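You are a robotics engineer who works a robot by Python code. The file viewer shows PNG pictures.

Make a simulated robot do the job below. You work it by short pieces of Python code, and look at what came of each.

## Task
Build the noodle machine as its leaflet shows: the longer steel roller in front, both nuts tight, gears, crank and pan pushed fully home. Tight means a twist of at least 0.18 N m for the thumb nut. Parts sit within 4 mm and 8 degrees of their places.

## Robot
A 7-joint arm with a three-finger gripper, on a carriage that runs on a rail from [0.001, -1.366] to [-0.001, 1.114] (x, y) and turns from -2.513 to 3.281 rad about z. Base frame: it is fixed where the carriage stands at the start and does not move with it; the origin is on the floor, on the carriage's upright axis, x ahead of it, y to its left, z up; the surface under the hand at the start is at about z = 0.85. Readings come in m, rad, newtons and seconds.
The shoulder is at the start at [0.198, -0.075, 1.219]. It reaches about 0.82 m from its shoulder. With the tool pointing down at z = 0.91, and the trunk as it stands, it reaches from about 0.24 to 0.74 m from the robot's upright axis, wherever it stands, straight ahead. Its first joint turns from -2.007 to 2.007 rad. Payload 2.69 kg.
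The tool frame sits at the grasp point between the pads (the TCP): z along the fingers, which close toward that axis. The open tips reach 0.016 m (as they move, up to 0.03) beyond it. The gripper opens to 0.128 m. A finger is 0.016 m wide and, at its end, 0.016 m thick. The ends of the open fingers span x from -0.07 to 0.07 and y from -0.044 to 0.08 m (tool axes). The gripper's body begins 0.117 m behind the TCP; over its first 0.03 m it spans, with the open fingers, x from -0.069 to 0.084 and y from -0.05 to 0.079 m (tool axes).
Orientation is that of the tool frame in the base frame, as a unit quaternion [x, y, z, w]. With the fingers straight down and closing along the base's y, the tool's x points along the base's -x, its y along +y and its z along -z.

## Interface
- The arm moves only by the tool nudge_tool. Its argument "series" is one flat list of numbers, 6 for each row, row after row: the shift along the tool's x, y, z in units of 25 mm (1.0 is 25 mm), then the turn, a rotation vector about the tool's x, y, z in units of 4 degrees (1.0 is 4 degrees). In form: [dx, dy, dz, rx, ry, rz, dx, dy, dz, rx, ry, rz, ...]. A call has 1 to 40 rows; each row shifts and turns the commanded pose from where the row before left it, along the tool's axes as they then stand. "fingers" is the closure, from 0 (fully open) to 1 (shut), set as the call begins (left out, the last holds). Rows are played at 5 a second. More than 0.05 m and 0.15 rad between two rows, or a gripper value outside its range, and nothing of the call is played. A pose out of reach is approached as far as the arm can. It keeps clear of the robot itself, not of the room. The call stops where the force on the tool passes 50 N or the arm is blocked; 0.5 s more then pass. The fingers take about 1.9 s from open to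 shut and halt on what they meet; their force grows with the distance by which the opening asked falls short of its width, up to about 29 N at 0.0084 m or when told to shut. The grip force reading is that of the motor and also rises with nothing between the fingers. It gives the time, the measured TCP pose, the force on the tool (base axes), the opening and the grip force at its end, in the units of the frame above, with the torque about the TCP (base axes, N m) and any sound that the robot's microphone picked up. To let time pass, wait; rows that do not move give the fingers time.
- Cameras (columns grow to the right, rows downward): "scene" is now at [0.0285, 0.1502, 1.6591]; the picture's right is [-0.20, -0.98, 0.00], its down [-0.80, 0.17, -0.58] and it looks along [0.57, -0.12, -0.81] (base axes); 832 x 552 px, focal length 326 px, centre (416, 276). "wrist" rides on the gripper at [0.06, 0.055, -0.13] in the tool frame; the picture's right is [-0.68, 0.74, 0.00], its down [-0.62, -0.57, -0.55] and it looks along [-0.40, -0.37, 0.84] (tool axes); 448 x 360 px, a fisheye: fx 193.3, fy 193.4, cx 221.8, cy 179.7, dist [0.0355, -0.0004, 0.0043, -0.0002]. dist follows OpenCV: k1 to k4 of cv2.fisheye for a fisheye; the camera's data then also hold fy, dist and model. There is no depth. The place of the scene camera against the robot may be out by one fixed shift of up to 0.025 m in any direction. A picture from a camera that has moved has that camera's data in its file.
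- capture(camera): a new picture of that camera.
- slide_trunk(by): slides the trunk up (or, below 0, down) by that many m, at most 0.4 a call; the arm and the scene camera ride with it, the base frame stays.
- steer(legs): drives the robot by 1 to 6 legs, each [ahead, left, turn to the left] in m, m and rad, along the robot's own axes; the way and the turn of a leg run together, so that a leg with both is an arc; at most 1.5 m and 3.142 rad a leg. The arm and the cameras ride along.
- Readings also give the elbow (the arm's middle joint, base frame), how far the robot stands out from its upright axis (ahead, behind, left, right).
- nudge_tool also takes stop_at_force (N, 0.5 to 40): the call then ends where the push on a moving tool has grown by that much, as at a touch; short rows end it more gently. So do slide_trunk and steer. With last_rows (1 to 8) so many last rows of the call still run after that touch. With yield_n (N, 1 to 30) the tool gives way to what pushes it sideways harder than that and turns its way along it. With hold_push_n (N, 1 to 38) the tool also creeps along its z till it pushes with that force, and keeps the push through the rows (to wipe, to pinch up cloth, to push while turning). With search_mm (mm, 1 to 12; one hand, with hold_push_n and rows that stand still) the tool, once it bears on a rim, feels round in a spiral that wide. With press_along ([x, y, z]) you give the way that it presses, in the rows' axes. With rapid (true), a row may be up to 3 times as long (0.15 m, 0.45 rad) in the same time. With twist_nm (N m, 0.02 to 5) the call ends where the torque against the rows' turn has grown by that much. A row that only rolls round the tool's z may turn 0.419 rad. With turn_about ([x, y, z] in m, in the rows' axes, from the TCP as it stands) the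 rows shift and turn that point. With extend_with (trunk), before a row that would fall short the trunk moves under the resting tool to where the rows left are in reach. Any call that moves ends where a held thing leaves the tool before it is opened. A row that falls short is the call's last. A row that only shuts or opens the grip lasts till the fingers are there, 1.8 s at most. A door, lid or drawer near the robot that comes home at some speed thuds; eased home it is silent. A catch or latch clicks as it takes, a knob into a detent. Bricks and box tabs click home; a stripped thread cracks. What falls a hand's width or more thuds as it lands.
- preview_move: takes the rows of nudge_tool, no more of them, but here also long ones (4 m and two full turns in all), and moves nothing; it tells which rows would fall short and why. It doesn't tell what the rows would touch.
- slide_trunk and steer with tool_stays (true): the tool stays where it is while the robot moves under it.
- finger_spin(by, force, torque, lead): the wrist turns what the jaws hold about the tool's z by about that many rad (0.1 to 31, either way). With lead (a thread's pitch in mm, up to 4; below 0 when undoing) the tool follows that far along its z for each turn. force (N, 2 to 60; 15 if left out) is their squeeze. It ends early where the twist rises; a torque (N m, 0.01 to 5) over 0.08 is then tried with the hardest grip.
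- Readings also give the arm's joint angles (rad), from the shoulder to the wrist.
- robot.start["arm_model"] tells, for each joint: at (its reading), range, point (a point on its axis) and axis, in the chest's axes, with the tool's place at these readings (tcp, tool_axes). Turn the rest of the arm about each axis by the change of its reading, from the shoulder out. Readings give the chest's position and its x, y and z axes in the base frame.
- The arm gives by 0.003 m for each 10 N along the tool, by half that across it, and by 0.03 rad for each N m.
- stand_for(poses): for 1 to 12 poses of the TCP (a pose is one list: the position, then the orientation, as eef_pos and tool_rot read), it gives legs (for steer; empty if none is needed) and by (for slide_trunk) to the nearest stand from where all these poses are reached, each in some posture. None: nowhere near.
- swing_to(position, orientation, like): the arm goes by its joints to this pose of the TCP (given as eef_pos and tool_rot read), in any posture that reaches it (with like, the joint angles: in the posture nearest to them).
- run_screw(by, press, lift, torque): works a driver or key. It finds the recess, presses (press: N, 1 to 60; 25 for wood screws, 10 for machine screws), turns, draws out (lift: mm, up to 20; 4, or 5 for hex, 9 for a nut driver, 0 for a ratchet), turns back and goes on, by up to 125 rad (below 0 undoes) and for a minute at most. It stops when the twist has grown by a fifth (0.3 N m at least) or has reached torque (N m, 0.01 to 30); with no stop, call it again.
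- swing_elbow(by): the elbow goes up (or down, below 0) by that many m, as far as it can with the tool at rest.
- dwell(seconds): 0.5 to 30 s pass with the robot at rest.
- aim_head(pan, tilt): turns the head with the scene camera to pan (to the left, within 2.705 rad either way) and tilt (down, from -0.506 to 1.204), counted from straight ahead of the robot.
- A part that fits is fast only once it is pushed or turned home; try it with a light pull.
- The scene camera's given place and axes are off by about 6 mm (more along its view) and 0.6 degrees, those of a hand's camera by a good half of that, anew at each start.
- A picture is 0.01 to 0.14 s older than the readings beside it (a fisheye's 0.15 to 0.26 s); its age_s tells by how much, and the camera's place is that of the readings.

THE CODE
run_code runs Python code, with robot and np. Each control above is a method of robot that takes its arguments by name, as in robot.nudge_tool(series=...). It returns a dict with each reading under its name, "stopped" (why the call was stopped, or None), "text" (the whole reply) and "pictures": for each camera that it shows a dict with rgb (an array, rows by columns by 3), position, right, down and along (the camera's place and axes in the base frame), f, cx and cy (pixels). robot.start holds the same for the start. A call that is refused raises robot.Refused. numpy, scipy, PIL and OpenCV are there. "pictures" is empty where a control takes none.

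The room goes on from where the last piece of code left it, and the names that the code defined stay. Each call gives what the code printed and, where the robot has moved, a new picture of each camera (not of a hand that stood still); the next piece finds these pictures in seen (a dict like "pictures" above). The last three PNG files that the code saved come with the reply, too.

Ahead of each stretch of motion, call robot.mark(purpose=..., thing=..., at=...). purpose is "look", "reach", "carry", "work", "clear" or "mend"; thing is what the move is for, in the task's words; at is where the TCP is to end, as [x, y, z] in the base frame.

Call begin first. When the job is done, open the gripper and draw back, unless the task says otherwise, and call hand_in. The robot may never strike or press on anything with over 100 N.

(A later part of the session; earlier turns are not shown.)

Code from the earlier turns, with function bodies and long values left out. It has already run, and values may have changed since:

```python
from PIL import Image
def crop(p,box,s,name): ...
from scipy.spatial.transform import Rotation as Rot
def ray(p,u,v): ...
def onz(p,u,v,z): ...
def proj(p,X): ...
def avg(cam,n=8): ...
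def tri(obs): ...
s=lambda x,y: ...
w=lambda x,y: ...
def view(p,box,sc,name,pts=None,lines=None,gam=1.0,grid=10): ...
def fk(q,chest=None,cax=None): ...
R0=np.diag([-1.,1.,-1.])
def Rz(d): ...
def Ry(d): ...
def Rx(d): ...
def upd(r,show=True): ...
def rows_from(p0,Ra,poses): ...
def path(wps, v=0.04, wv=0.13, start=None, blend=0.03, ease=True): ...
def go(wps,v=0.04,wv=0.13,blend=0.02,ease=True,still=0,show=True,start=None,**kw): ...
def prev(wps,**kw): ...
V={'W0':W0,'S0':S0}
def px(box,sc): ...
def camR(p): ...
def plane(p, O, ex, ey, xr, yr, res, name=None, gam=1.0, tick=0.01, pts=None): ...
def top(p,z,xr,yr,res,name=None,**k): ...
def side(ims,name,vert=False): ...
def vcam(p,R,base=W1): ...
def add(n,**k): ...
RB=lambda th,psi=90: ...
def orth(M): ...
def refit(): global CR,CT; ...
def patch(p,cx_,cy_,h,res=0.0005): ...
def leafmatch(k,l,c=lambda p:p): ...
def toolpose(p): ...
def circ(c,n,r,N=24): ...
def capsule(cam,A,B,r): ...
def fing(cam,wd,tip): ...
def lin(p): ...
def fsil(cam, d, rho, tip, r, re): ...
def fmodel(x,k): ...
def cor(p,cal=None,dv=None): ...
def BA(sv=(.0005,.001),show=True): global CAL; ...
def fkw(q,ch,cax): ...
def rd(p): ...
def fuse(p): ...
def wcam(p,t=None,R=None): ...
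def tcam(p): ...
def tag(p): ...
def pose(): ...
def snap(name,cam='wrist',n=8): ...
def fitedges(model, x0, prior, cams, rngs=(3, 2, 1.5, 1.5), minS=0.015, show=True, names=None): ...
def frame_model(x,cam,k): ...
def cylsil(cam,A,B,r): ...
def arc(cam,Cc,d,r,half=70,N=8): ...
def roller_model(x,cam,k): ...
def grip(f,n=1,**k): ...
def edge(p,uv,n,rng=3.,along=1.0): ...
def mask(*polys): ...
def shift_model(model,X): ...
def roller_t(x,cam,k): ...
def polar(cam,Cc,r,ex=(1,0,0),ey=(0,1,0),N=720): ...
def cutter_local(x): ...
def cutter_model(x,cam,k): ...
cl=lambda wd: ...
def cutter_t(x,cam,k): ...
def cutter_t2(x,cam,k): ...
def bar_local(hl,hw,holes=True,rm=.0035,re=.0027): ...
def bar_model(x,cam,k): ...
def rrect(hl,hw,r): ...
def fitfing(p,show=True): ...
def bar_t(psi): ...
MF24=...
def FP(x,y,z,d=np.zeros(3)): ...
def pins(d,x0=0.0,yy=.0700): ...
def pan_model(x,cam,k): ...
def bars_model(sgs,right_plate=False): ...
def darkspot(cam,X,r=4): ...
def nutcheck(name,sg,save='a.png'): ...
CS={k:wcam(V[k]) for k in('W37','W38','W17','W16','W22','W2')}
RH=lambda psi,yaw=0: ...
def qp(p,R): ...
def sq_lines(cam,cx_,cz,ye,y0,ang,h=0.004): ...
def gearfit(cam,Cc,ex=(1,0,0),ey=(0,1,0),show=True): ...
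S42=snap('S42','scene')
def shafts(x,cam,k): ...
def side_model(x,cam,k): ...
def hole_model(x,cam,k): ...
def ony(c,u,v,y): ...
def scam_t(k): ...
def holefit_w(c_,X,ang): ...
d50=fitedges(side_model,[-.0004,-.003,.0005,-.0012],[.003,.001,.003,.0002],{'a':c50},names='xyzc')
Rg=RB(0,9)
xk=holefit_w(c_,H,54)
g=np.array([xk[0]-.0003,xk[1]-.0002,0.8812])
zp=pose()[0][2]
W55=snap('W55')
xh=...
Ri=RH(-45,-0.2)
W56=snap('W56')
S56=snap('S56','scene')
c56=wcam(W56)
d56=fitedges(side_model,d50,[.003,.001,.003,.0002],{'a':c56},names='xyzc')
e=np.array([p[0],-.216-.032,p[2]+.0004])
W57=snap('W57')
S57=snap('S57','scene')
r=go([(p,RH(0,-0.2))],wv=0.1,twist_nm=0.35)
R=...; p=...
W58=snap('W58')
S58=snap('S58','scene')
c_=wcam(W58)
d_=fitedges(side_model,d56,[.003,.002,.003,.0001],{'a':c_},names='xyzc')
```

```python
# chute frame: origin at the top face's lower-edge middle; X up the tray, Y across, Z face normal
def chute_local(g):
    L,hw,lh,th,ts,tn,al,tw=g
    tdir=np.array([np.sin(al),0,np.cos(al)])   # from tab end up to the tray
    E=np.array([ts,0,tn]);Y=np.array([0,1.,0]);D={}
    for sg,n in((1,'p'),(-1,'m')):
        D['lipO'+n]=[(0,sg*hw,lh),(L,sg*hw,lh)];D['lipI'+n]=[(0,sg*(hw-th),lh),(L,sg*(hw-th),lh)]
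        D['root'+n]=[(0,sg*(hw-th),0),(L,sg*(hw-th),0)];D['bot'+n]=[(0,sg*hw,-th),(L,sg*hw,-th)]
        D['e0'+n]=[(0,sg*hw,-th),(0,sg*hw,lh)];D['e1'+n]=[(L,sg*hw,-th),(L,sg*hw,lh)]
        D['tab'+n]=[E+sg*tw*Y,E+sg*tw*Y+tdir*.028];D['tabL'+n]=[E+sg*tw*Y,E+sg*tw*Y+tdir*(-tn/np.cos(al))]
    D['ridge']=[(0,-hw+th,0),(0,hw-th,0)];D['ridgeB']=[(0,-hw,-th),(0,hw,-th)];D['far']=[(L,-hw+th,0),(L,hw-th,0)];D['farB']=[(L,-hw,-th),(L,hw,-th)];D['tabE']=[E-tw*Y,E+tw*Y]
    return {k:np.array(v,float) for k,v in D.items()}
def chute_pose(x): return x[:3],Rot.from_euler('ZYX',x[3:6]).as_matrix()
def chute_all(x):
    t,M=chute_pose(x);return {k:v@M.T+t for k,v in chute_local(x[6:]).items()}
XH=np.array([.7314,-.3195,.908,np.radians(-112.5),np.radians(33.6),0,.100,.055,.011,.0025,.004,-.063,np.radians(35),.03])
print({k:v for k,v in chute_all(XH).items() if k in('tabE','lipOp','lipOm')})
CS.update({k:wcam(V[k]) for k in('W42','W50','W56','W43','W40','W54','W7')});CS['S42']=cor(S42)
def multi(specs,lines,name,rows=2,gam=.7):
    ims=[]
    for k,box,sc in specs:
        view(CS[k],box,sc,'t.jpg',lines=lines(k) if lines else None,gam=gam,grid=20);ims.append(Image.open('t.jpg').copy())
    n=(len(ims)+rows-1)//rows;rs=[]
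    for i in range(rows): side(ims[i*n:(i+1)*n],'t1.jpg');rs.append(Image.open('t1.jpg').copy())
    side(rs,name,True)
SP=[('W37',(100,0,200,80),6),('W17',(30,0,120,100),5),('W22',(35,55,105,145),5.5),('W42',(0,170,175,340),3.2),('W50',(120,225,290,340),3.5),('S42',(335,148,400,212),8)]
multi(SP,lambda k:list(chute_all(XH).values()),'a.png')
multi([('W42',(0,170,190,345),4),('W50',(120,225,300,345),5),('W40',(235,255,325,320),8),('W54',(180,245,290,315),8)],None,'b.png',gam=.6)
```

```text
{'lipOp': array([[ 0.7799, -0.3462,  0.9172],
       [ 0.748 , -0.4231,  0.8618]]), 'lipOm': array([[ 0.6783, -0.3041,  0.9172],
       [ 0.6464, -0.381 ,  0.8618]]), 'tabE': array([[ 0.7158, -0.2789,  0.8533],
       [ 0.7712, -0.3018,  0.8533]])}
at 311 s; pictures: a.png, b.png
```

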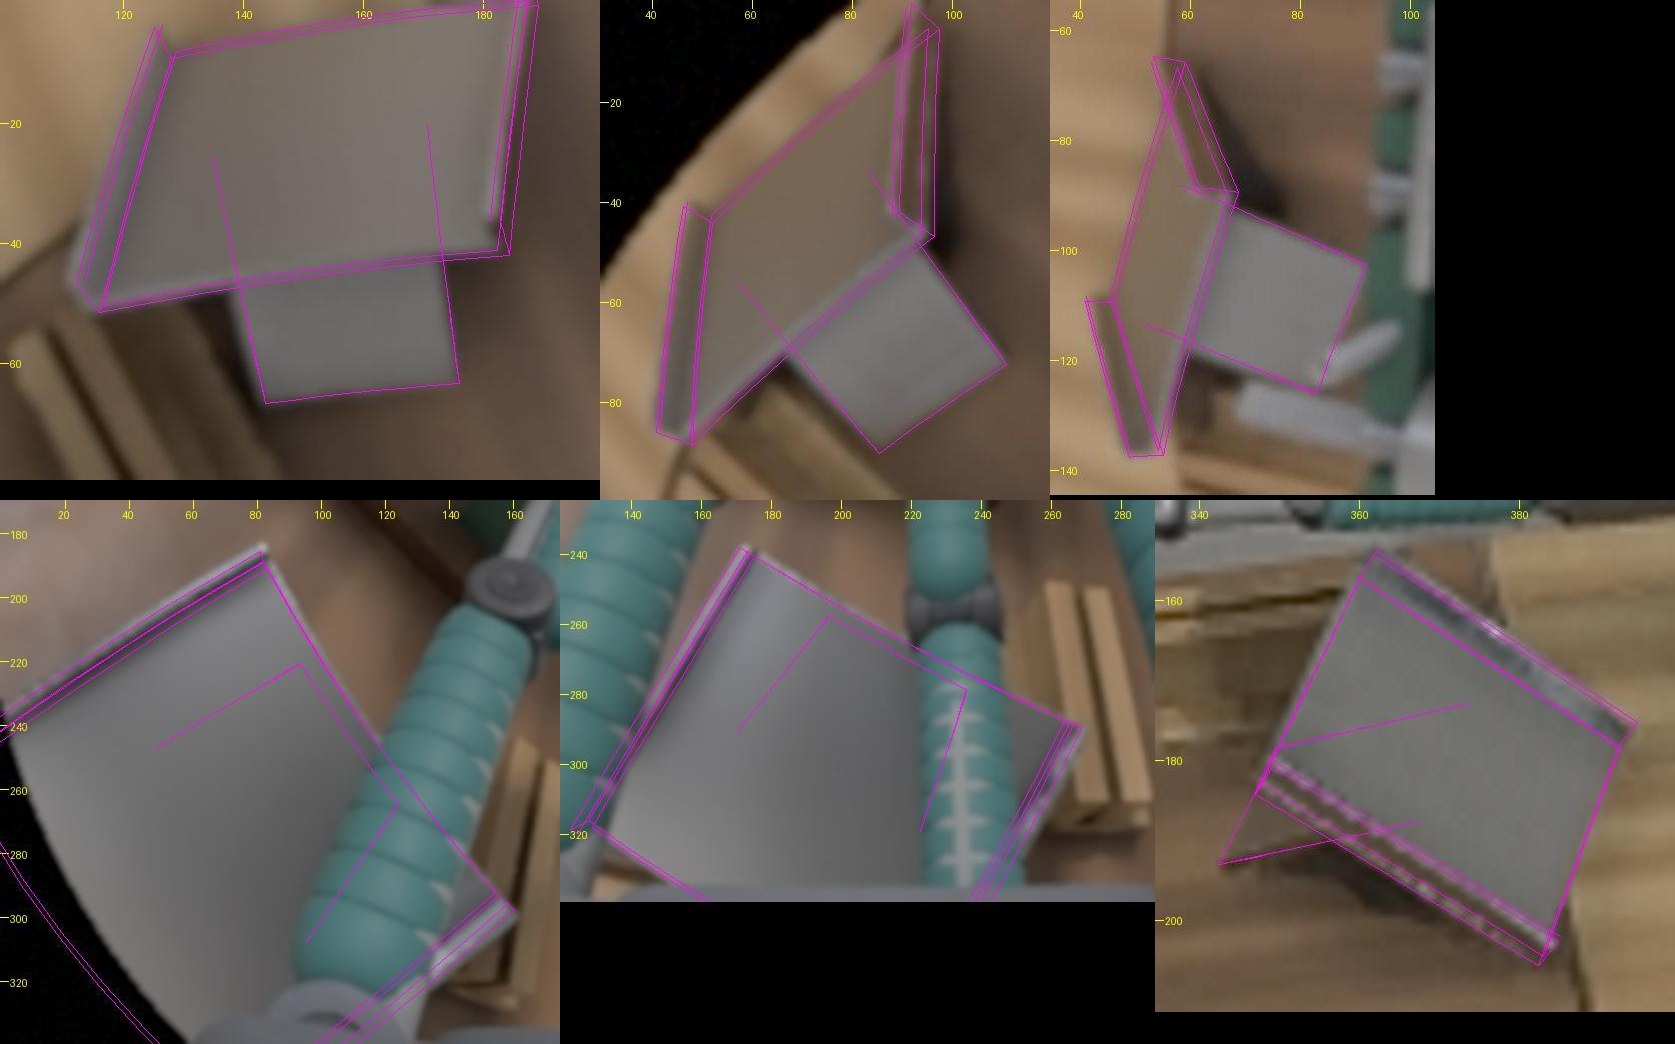

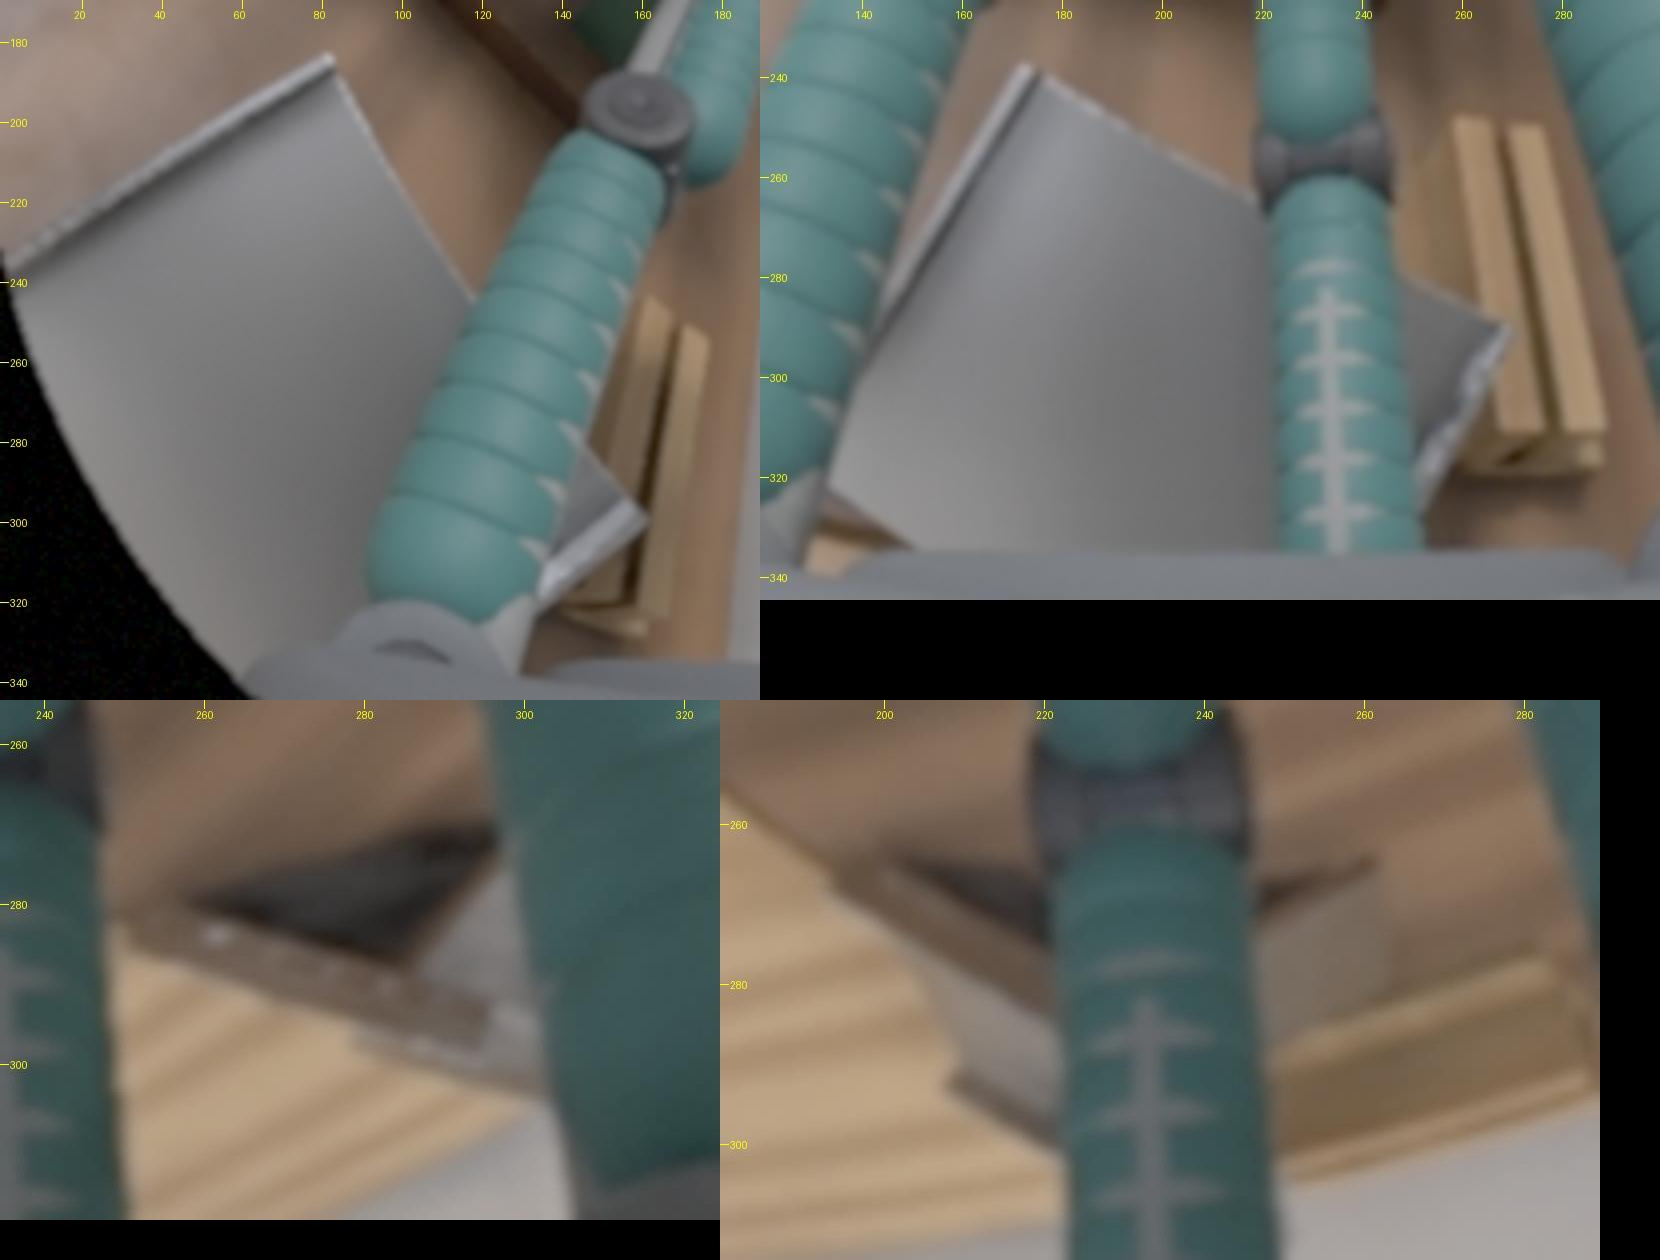

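```python
print(pose())
```

```text
(array([ 0.7033, -0.223 ,  0.999 ]), array([[-1.    , -0.0014, -0.0018],
       [-0.0018, -0.0009,  1.    ],
       [-0.0014,  1.    ,  0.0008]]))
at 311 s; pictures: none, as the robot has not moved
```

```python
p,R=pose()
snap('S59','scene')
robot.mark(purpose='clear',thing='crank',at=[0.7031,-0.285,0.999])
grip(cl(0.034))
Rr=RH(0,-0.2)
go([((0.7031,-0.250,0.999),Rr)],v=0.012,ease=True)
go([((0.7031,-0.288,1.0),Rr)],v=0.04,still=1)
snap('S60','scene');snap('W60')
view(V['S59'],(255,100,375,200),6,'a.jpg');view(V['S60'],(255,100,375,200),6,'b.jpg')
side([Image.open('a.jpg'),Image.open('b.jpg')],'a.png')
```

```text
t 311.3 pos [0.7038, -0.2214, 0.9999] F [-1.3, -1.2, -0.4] T [-0.02, 0.02, 0.04] w 0.0335 ff 0.1 stopped: None
  q [0.234, -0.284, 1.15, 0.993, 1.012, 1.85, -1.161] chest [-0.0, -0.4909, 1.0109]
  >> mean force: [-0.44, -1.61, -0.14]
  >> joints allow a turn about the tool's z of: [4.189, -2.443]
t 312.7 pos [0.7031, -0.2516, 0.9994] F [-0.2, 0.2, 1.3] T [0.06, 0.0, -0.01] w 0.0335 ff 0.0 stopped: None
  q [0.279, -0.284, 1.152, 0.99, 0.962, 1.904, -1.185] chest [-0.0001, -0.4909, 1.0109]
  >> joints allow a turn about the tool's z of: [4.189, -2.269]
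  err mm [-0.4603 -1.2309  0.1524] deg [ 0.0346 -0.1222 -0.2254]
t 313.9 pos [0.7032, -0.2871, 1.001] F [-0.6, -0.1, 0.9] T [-0.03, 0.03, -0.02] w 0.0335 ff 0.1 stopped: None
  q [0.325, -0.271, 1.173, 0.935, 0.885, 1.986, -1.196] chest [-0.0001, -0.4908, 1.0109]
  >> joints allow a turn about the tool's z of: [4.189, -2.269]
  err mm [-0.3829  0.9375  0.2156] deg [-0.0183 -0.1246  0.2487]
at 314 s; pictures: scene, wrist, a.png
```

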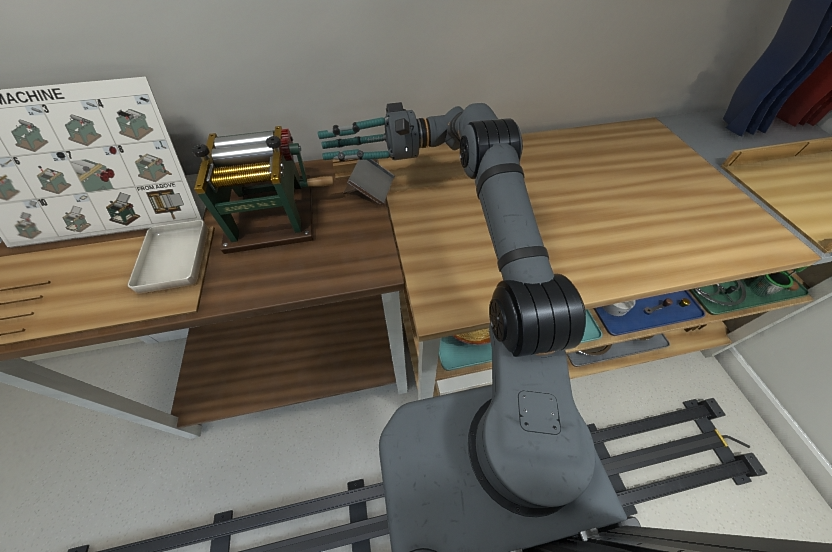

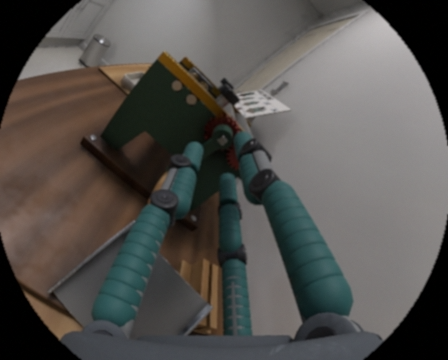

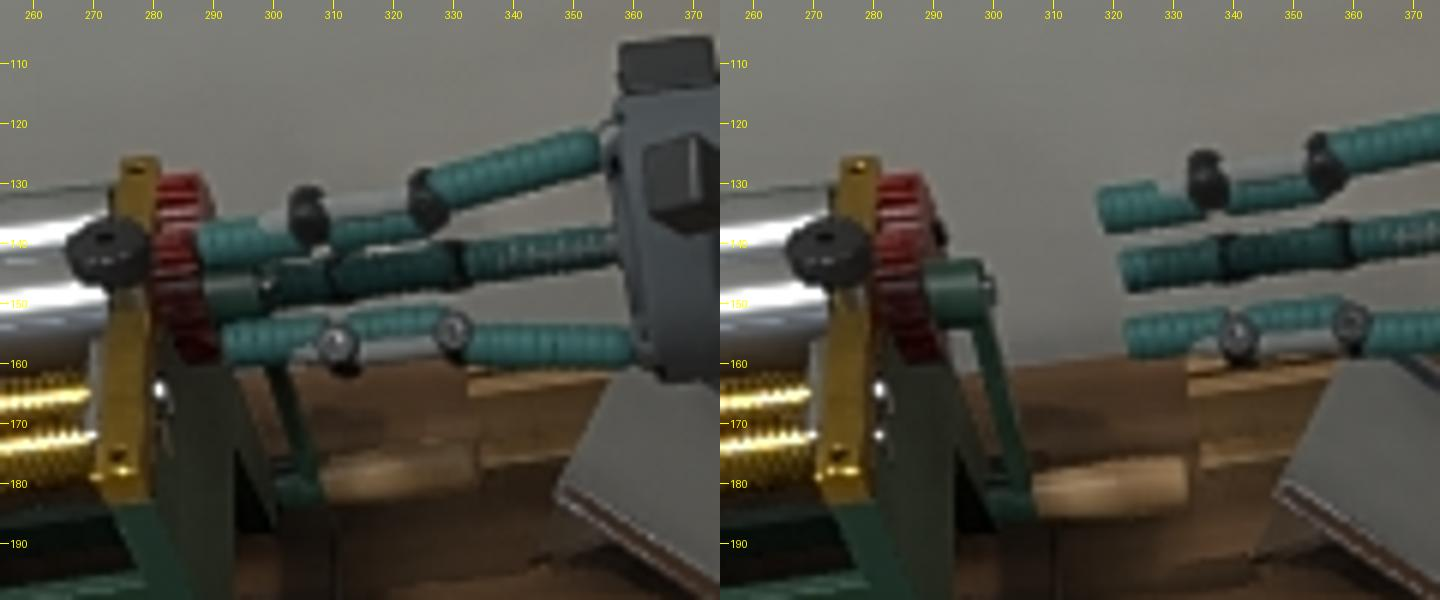

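```python
print(XH)
print(sorted(CS.keys()))
CS['W60']=wcam(V['W60']);CS['S60']=cor(V['S60'])
L=list(chute_all(XH).values())
view(CS['W60'],(40,200,240,350),5,'a.jpg',lines=L,gam=.7);view(CS['W60'],(40,200,240,350),5,'b.jpg',gam=.7)
side([Image.open('a.jpg'),Image.open('b.jpg')],'a.png')
view(CS['S60'],(330,150,410,215),10,'a.jpg',lines=L,gam=.7);view(CS['S60'],(330,150,410,215),10,'b.jpg',gam=.7)
side([Image.open('a.jpg'),Image.open('b.jpg')],'b.png')
print([ (k,np.round(V[k]['position'],2).tolist()) for k in V if k.startswith('S')])
```

```text
[ 0.7314 -0.3195  0.908  -1.9635  0.5864  0.      0.1     0.055   0.011
  0.0025  0.004  -0.063   0.6109  0.03  ]
['S', 'S42', 'W16', 'W17', 'W2', 'W22', 'W37', 'W38', 'W40', 'W42', 'W43', 'W50', 'W54', 'W56', 'W7']
[('S0', [0.03, 0.15, 1.66]), ('S1', [0.03, 0.15, 1.66]), ('S3', [0.03, 0.15, 1.66]), ('S4', [0.03, 0.15, 1.66]), ('S7', [0.03, 0.15, 1.66]), ('S10', [0.03, 0.15, 1.66]), ('S11', [0.03, 0.15, 1.66]), ('S15', [0.03, 0.15, 1.66]), ('S19', [0.03, 0.15, 1.66]), ('S22', [0.03, 0.15, 1.66]), ('S26', [0.03, 0.15, 1.66]), ('S27', [0.03, 0.15, 1.66]), ('S29', [0.03, 0.15, 1.66]), ('S31', [0.03, 0.15, 1.66]), ('S36', [0.03, 0.15, 1.66]), ('S42', [0.03, -0.34, 1.43]), ('S43', [0.03, -0.34, 1.43]), ('S44', [0.03, -0.34, 1.43]), ('S45', [0.03, -0.34, 1.43]), ('S46', [0.03, -0.35, 1.43]), ('S48', [0.03, -0.34, 1.43]), ('S50', [0.03, -0.34, 1.43]), ('S51', [0.03, -0.34, 1.43]), ('S52', [0.03, -0.34, 1.43]), ('S54', [0.03, -0.34, 1.43]), ('S56', [0.03, -0.34, 1.43]), ('S57', [0.03, -0.34, 1.43]), ('S58', [0.03, -0.34, 1.43]), ('S59', [0.03, -0.34, 1.43]), ('S60', [0.03, -0.34, 1.43])]
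at 314 s; pictures: a.png, b.png
```

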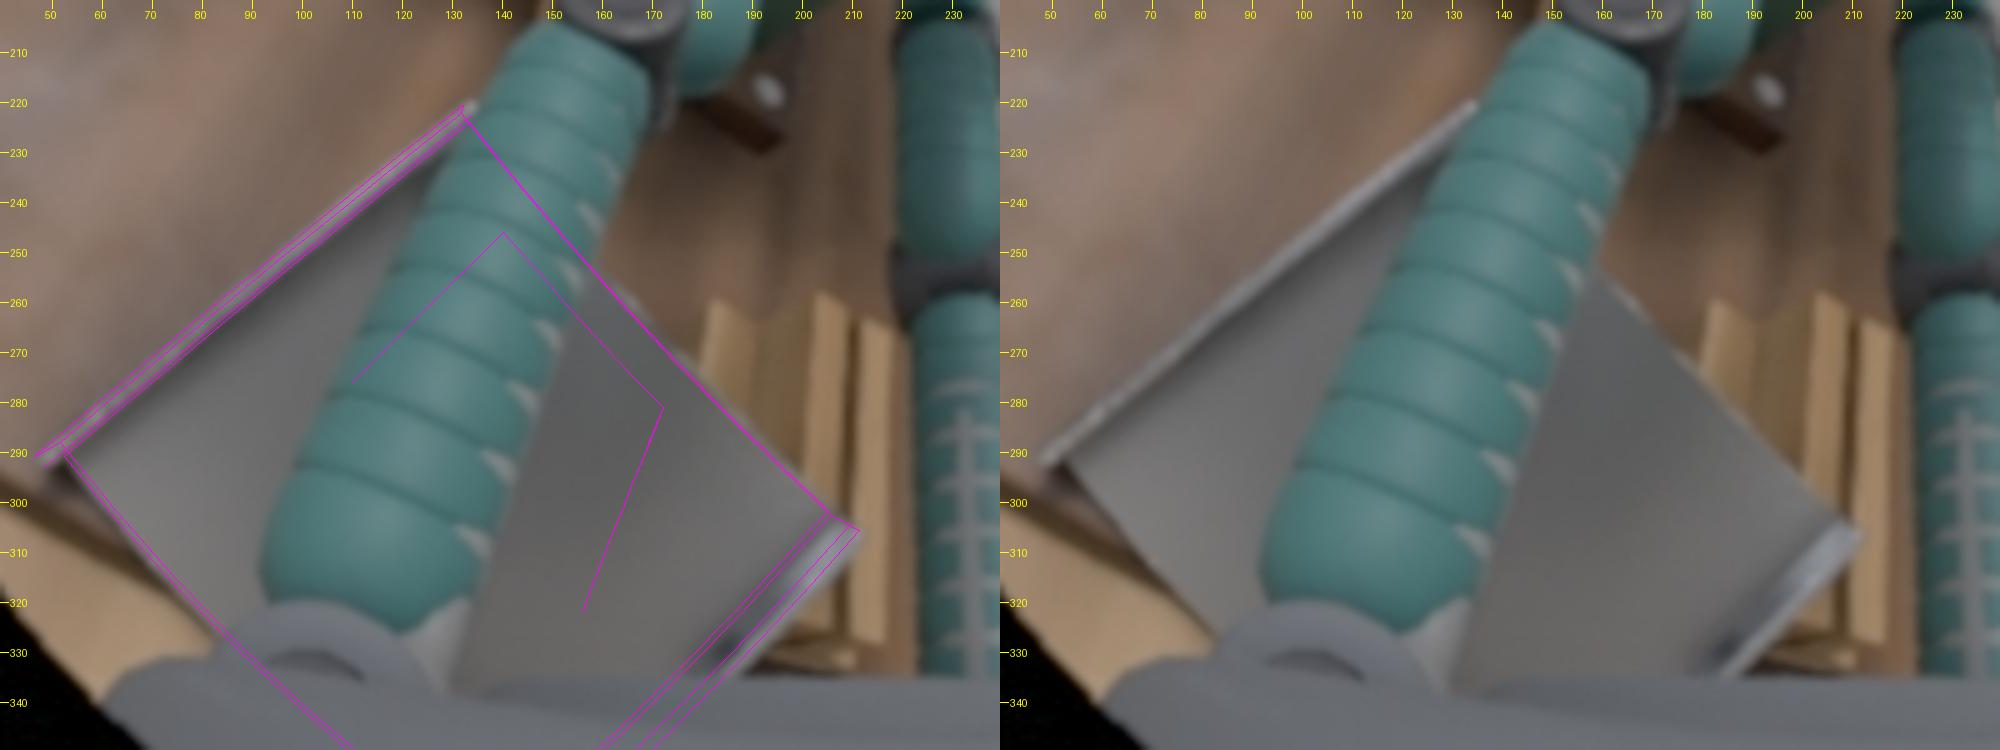

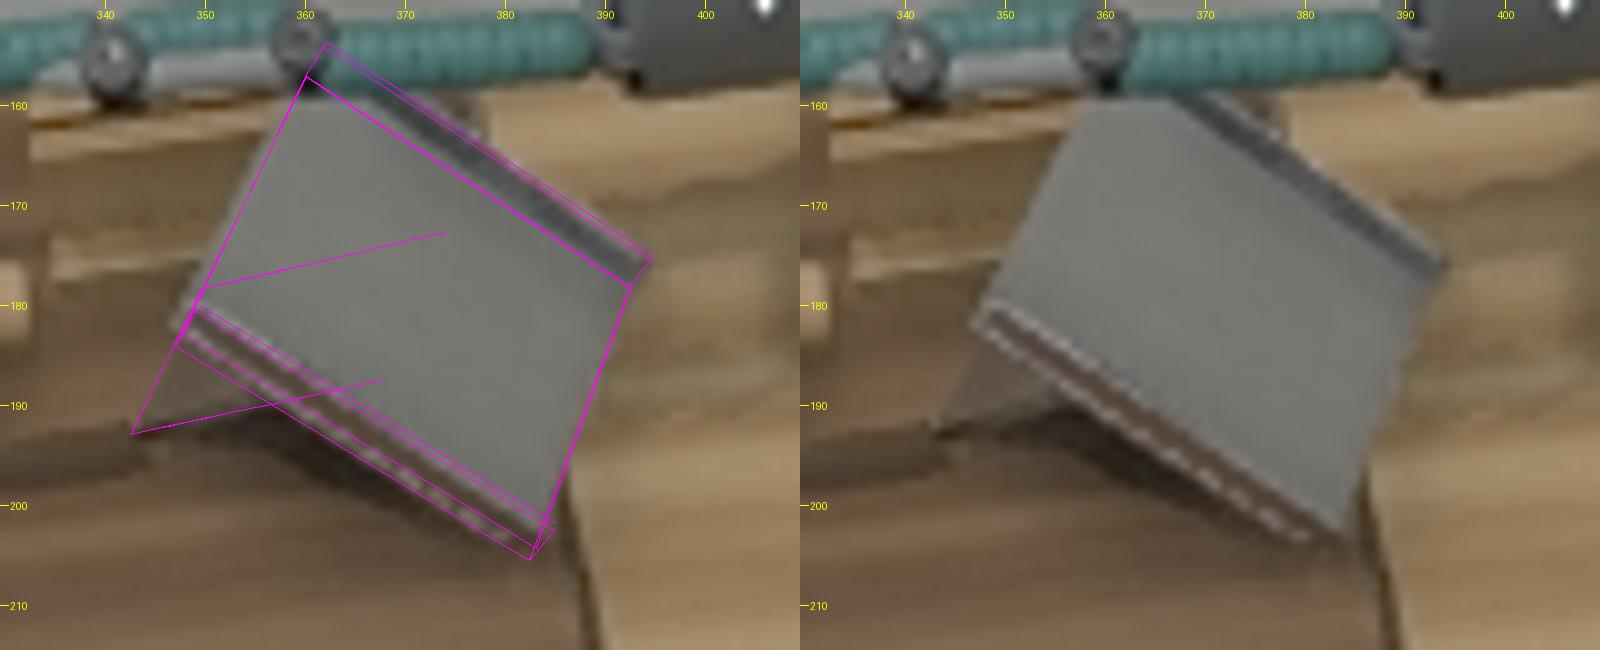

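```python
def autobox(cam,P,m=8):
    uv=proj(cam,P);H,W=cam['rgb'].shape[:2]
    b=[int(max(0,uv[:,0].min()-m)),int(max(0,uv[:,1].min()-m)),int(min(W,uv[:,0].max()+m)),int(min(H,uv[:,1].max()+m))]
    return b
P=np.concatenate(list(chute_all(XH).values()))
out=[]
for k in V:
    if not k.startswith('W'): continue
    try: c=wcam(V[k])
    except Exception as e: continue
    d=np.linalg.norm(c['position']-P.mean(0));b=autobox(c,P)
    ang=np.degrees(np.arccos(np.dot(c['along'],(P.mean(0)-c['position'])/d)))
    if ang<65 and b[2]>b[0]+10 and b[3]>b[1]+10: out.append((k,round(d,2),round(ang),b,np.round(c['position'],2).tolist()))
for o in out: print(o)
```

```text
('W0', np.float64(0.63), 5, [189, 172, 248, 223], [0.43, -0.08, 1.37])
('W1', np.float64(0.48), 33, [89, 92, 155, 170], [0.58, -0.11, 1.28])
('W2', np.float64(0.5), 46, [44, 97, 103, 177], [0.58, -0.01, 1.22])
('W7', np.float64(0.35), 61, [88, 0, 180, 33], [0.68, -0.16, 1.17])
('W8', np.float64(0.33), 64, [73, 0, 173, 31], [0.68, -0.16, 1.14])
('W9', np.float64(0.33), 64, [73, 0, 172, 31], [0.68, -0.16, 1.14])
('W16', np.float64(0.38), 54, [44, 0, 125, 96], [0.59, -0.16, 1.18])
('W17', np.float64(0.36), 56, [32, 0, 118, 98], [0.59, -0.16, 1.15])
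('W18', np.float64(0.36), 56, [32, 0, 118, 98], [0.59, -0.16, 1.15])
('W22', np.float64(0.46), 52, [32, 56, 100, 145], [0.6, -0.05, 1.2])
('W23', np.float64(0.43), 54, [22, 56, 91, 151], [0.6, -0.05, 1.17])
('W24', np.float64(0.43), 54, [21, 56, 90, 151], [0.6, -0.05, 1.17])
('W25', np.float64(0.43), 54, [21, 56, 90, 150], [0.6, -0.05, 1.17])
('W26', np.float64(0.65), 46, [97, 283, 161, 334], [0.48, 0.24, 1.05])
('W27', np.float64(0.41), 14, [132, 153, 215, 224], [0.62, -0.12, 1.2])
('W28', np.float64(0.38), 16, [126, 159, 214, 235], [0.62, -0.12, 1.17])
('W34', np.float64(0.49), 30, [287, 172, 356, 234], [0.73, 0.03, 1.19])
('W35', np.float64(0.51), 18, [179, 208, 249, 264], [0.67, 0.05, 1.19])
('W36', np.float64(0.61), 57, [8, 216, 67, 285], [0.36, 0.12, 1.05])
('W37', np.float64(0.36), 48, [104, 0, 197, 74], [0.65, -0.24, 1.21])
('W38', np.float64(0.34), 49, [98, 0, 194, 75], [0.65, -0.24, 1.19])
('W39', np.float64(0.4), 8, [163, 159, 245, 230], [0.65, -0.1, 1.19])
('W40', np.float64(0.41), 38, [241, 252, 328, 315], [0.45, -0.08, 1.03])
('W41', np.float64(0.4), 41, [242, 262, 331, 324], [0.45, -0.08, 1.01])
('W42', np.float64(0.18), 49, [0, 177, 168, 360], [0.67, -0.41, 1.05])
('W43', np.float64(0.17), 64, [0, 224, 157, 360], [0.68, -0.35, 1.05])
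('W48', np.float64(0.43), 62, [0, 139, 43, 239], [0.44, -0.06, 1.03])
('W49', np.float64(0.42), 64, [0, 146, 35, 248], [0.44, -0.05, 1.01])
('W50', np.float64(0.22), 36, [114, 229, 276, 360], [0.68, -0.43, 1.08])
('W51', np.float64(0.2), 52, [100, 282, 287, 360], [0.68, -0.37, 1.07])
('W52', np.float64(0.2), 59, [94, 312, 291, 360], [0.68, -0.34, 1.07])
('W53', np.float64(0.2), 60, [93, 314, 292, 360], [0.68, -0.34, 1.07])
('W54', np.float64(0.38), 32, [183, 254, 271, 323], [0.43, -0.17, 1.04])
('W55', np.float64(0.37), 36, [181, 268, 272, 336], [0.43, -0.17, 1.01])
('W56', np.float64(0.21), 43, [147, 259, 314, 360], [0.7, -0.4, 1.08])
('W57', np.float64(0.2), 56, [140, 305, 326, 360], [0.7, -0.35, 1.08])
('W58', np.float64(0.19), 59, [5, 273, 218, 360], [0.65, -0.35, 1.05])
('W60', np.float64(0.2), 41, [38, 212, 219, 360], [0.65, -0.42, 1.05])
at 314 s; pictures: none, as the robot has not moved
```

```python
def showch(keys,x,name,size=620,rows=2,lines=True,gam=.6):
    P=np.concatenate(list(chute_all(x).values()));sp=[]
    for k in keys:
        if k not in CS: CS[k]=wcam(V[k]) if k[0]=='W' else cor(V[k])
        b=autobox(CS[k],P,6);sp.append((k,tuple(b),size/max(b[2]-b[0],b[3]-b[1])))
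    multi(sp,(lambda k:list(chute_all(x).values())) if lines else None,name,rows=rows,gam=gam)
showch(['W42','W50','W56','W40','W54','W48'],XH,'a.png',lines=False)
showch(['W42','W50','W56','W40','W54','W48'],XH,'b.png')
showch(['W28','W39','W34','W23','W41','W55'],XH,'c.png',lines=False)
```

```text
at 314 s; pictures: a.png, b.png, c.png
```

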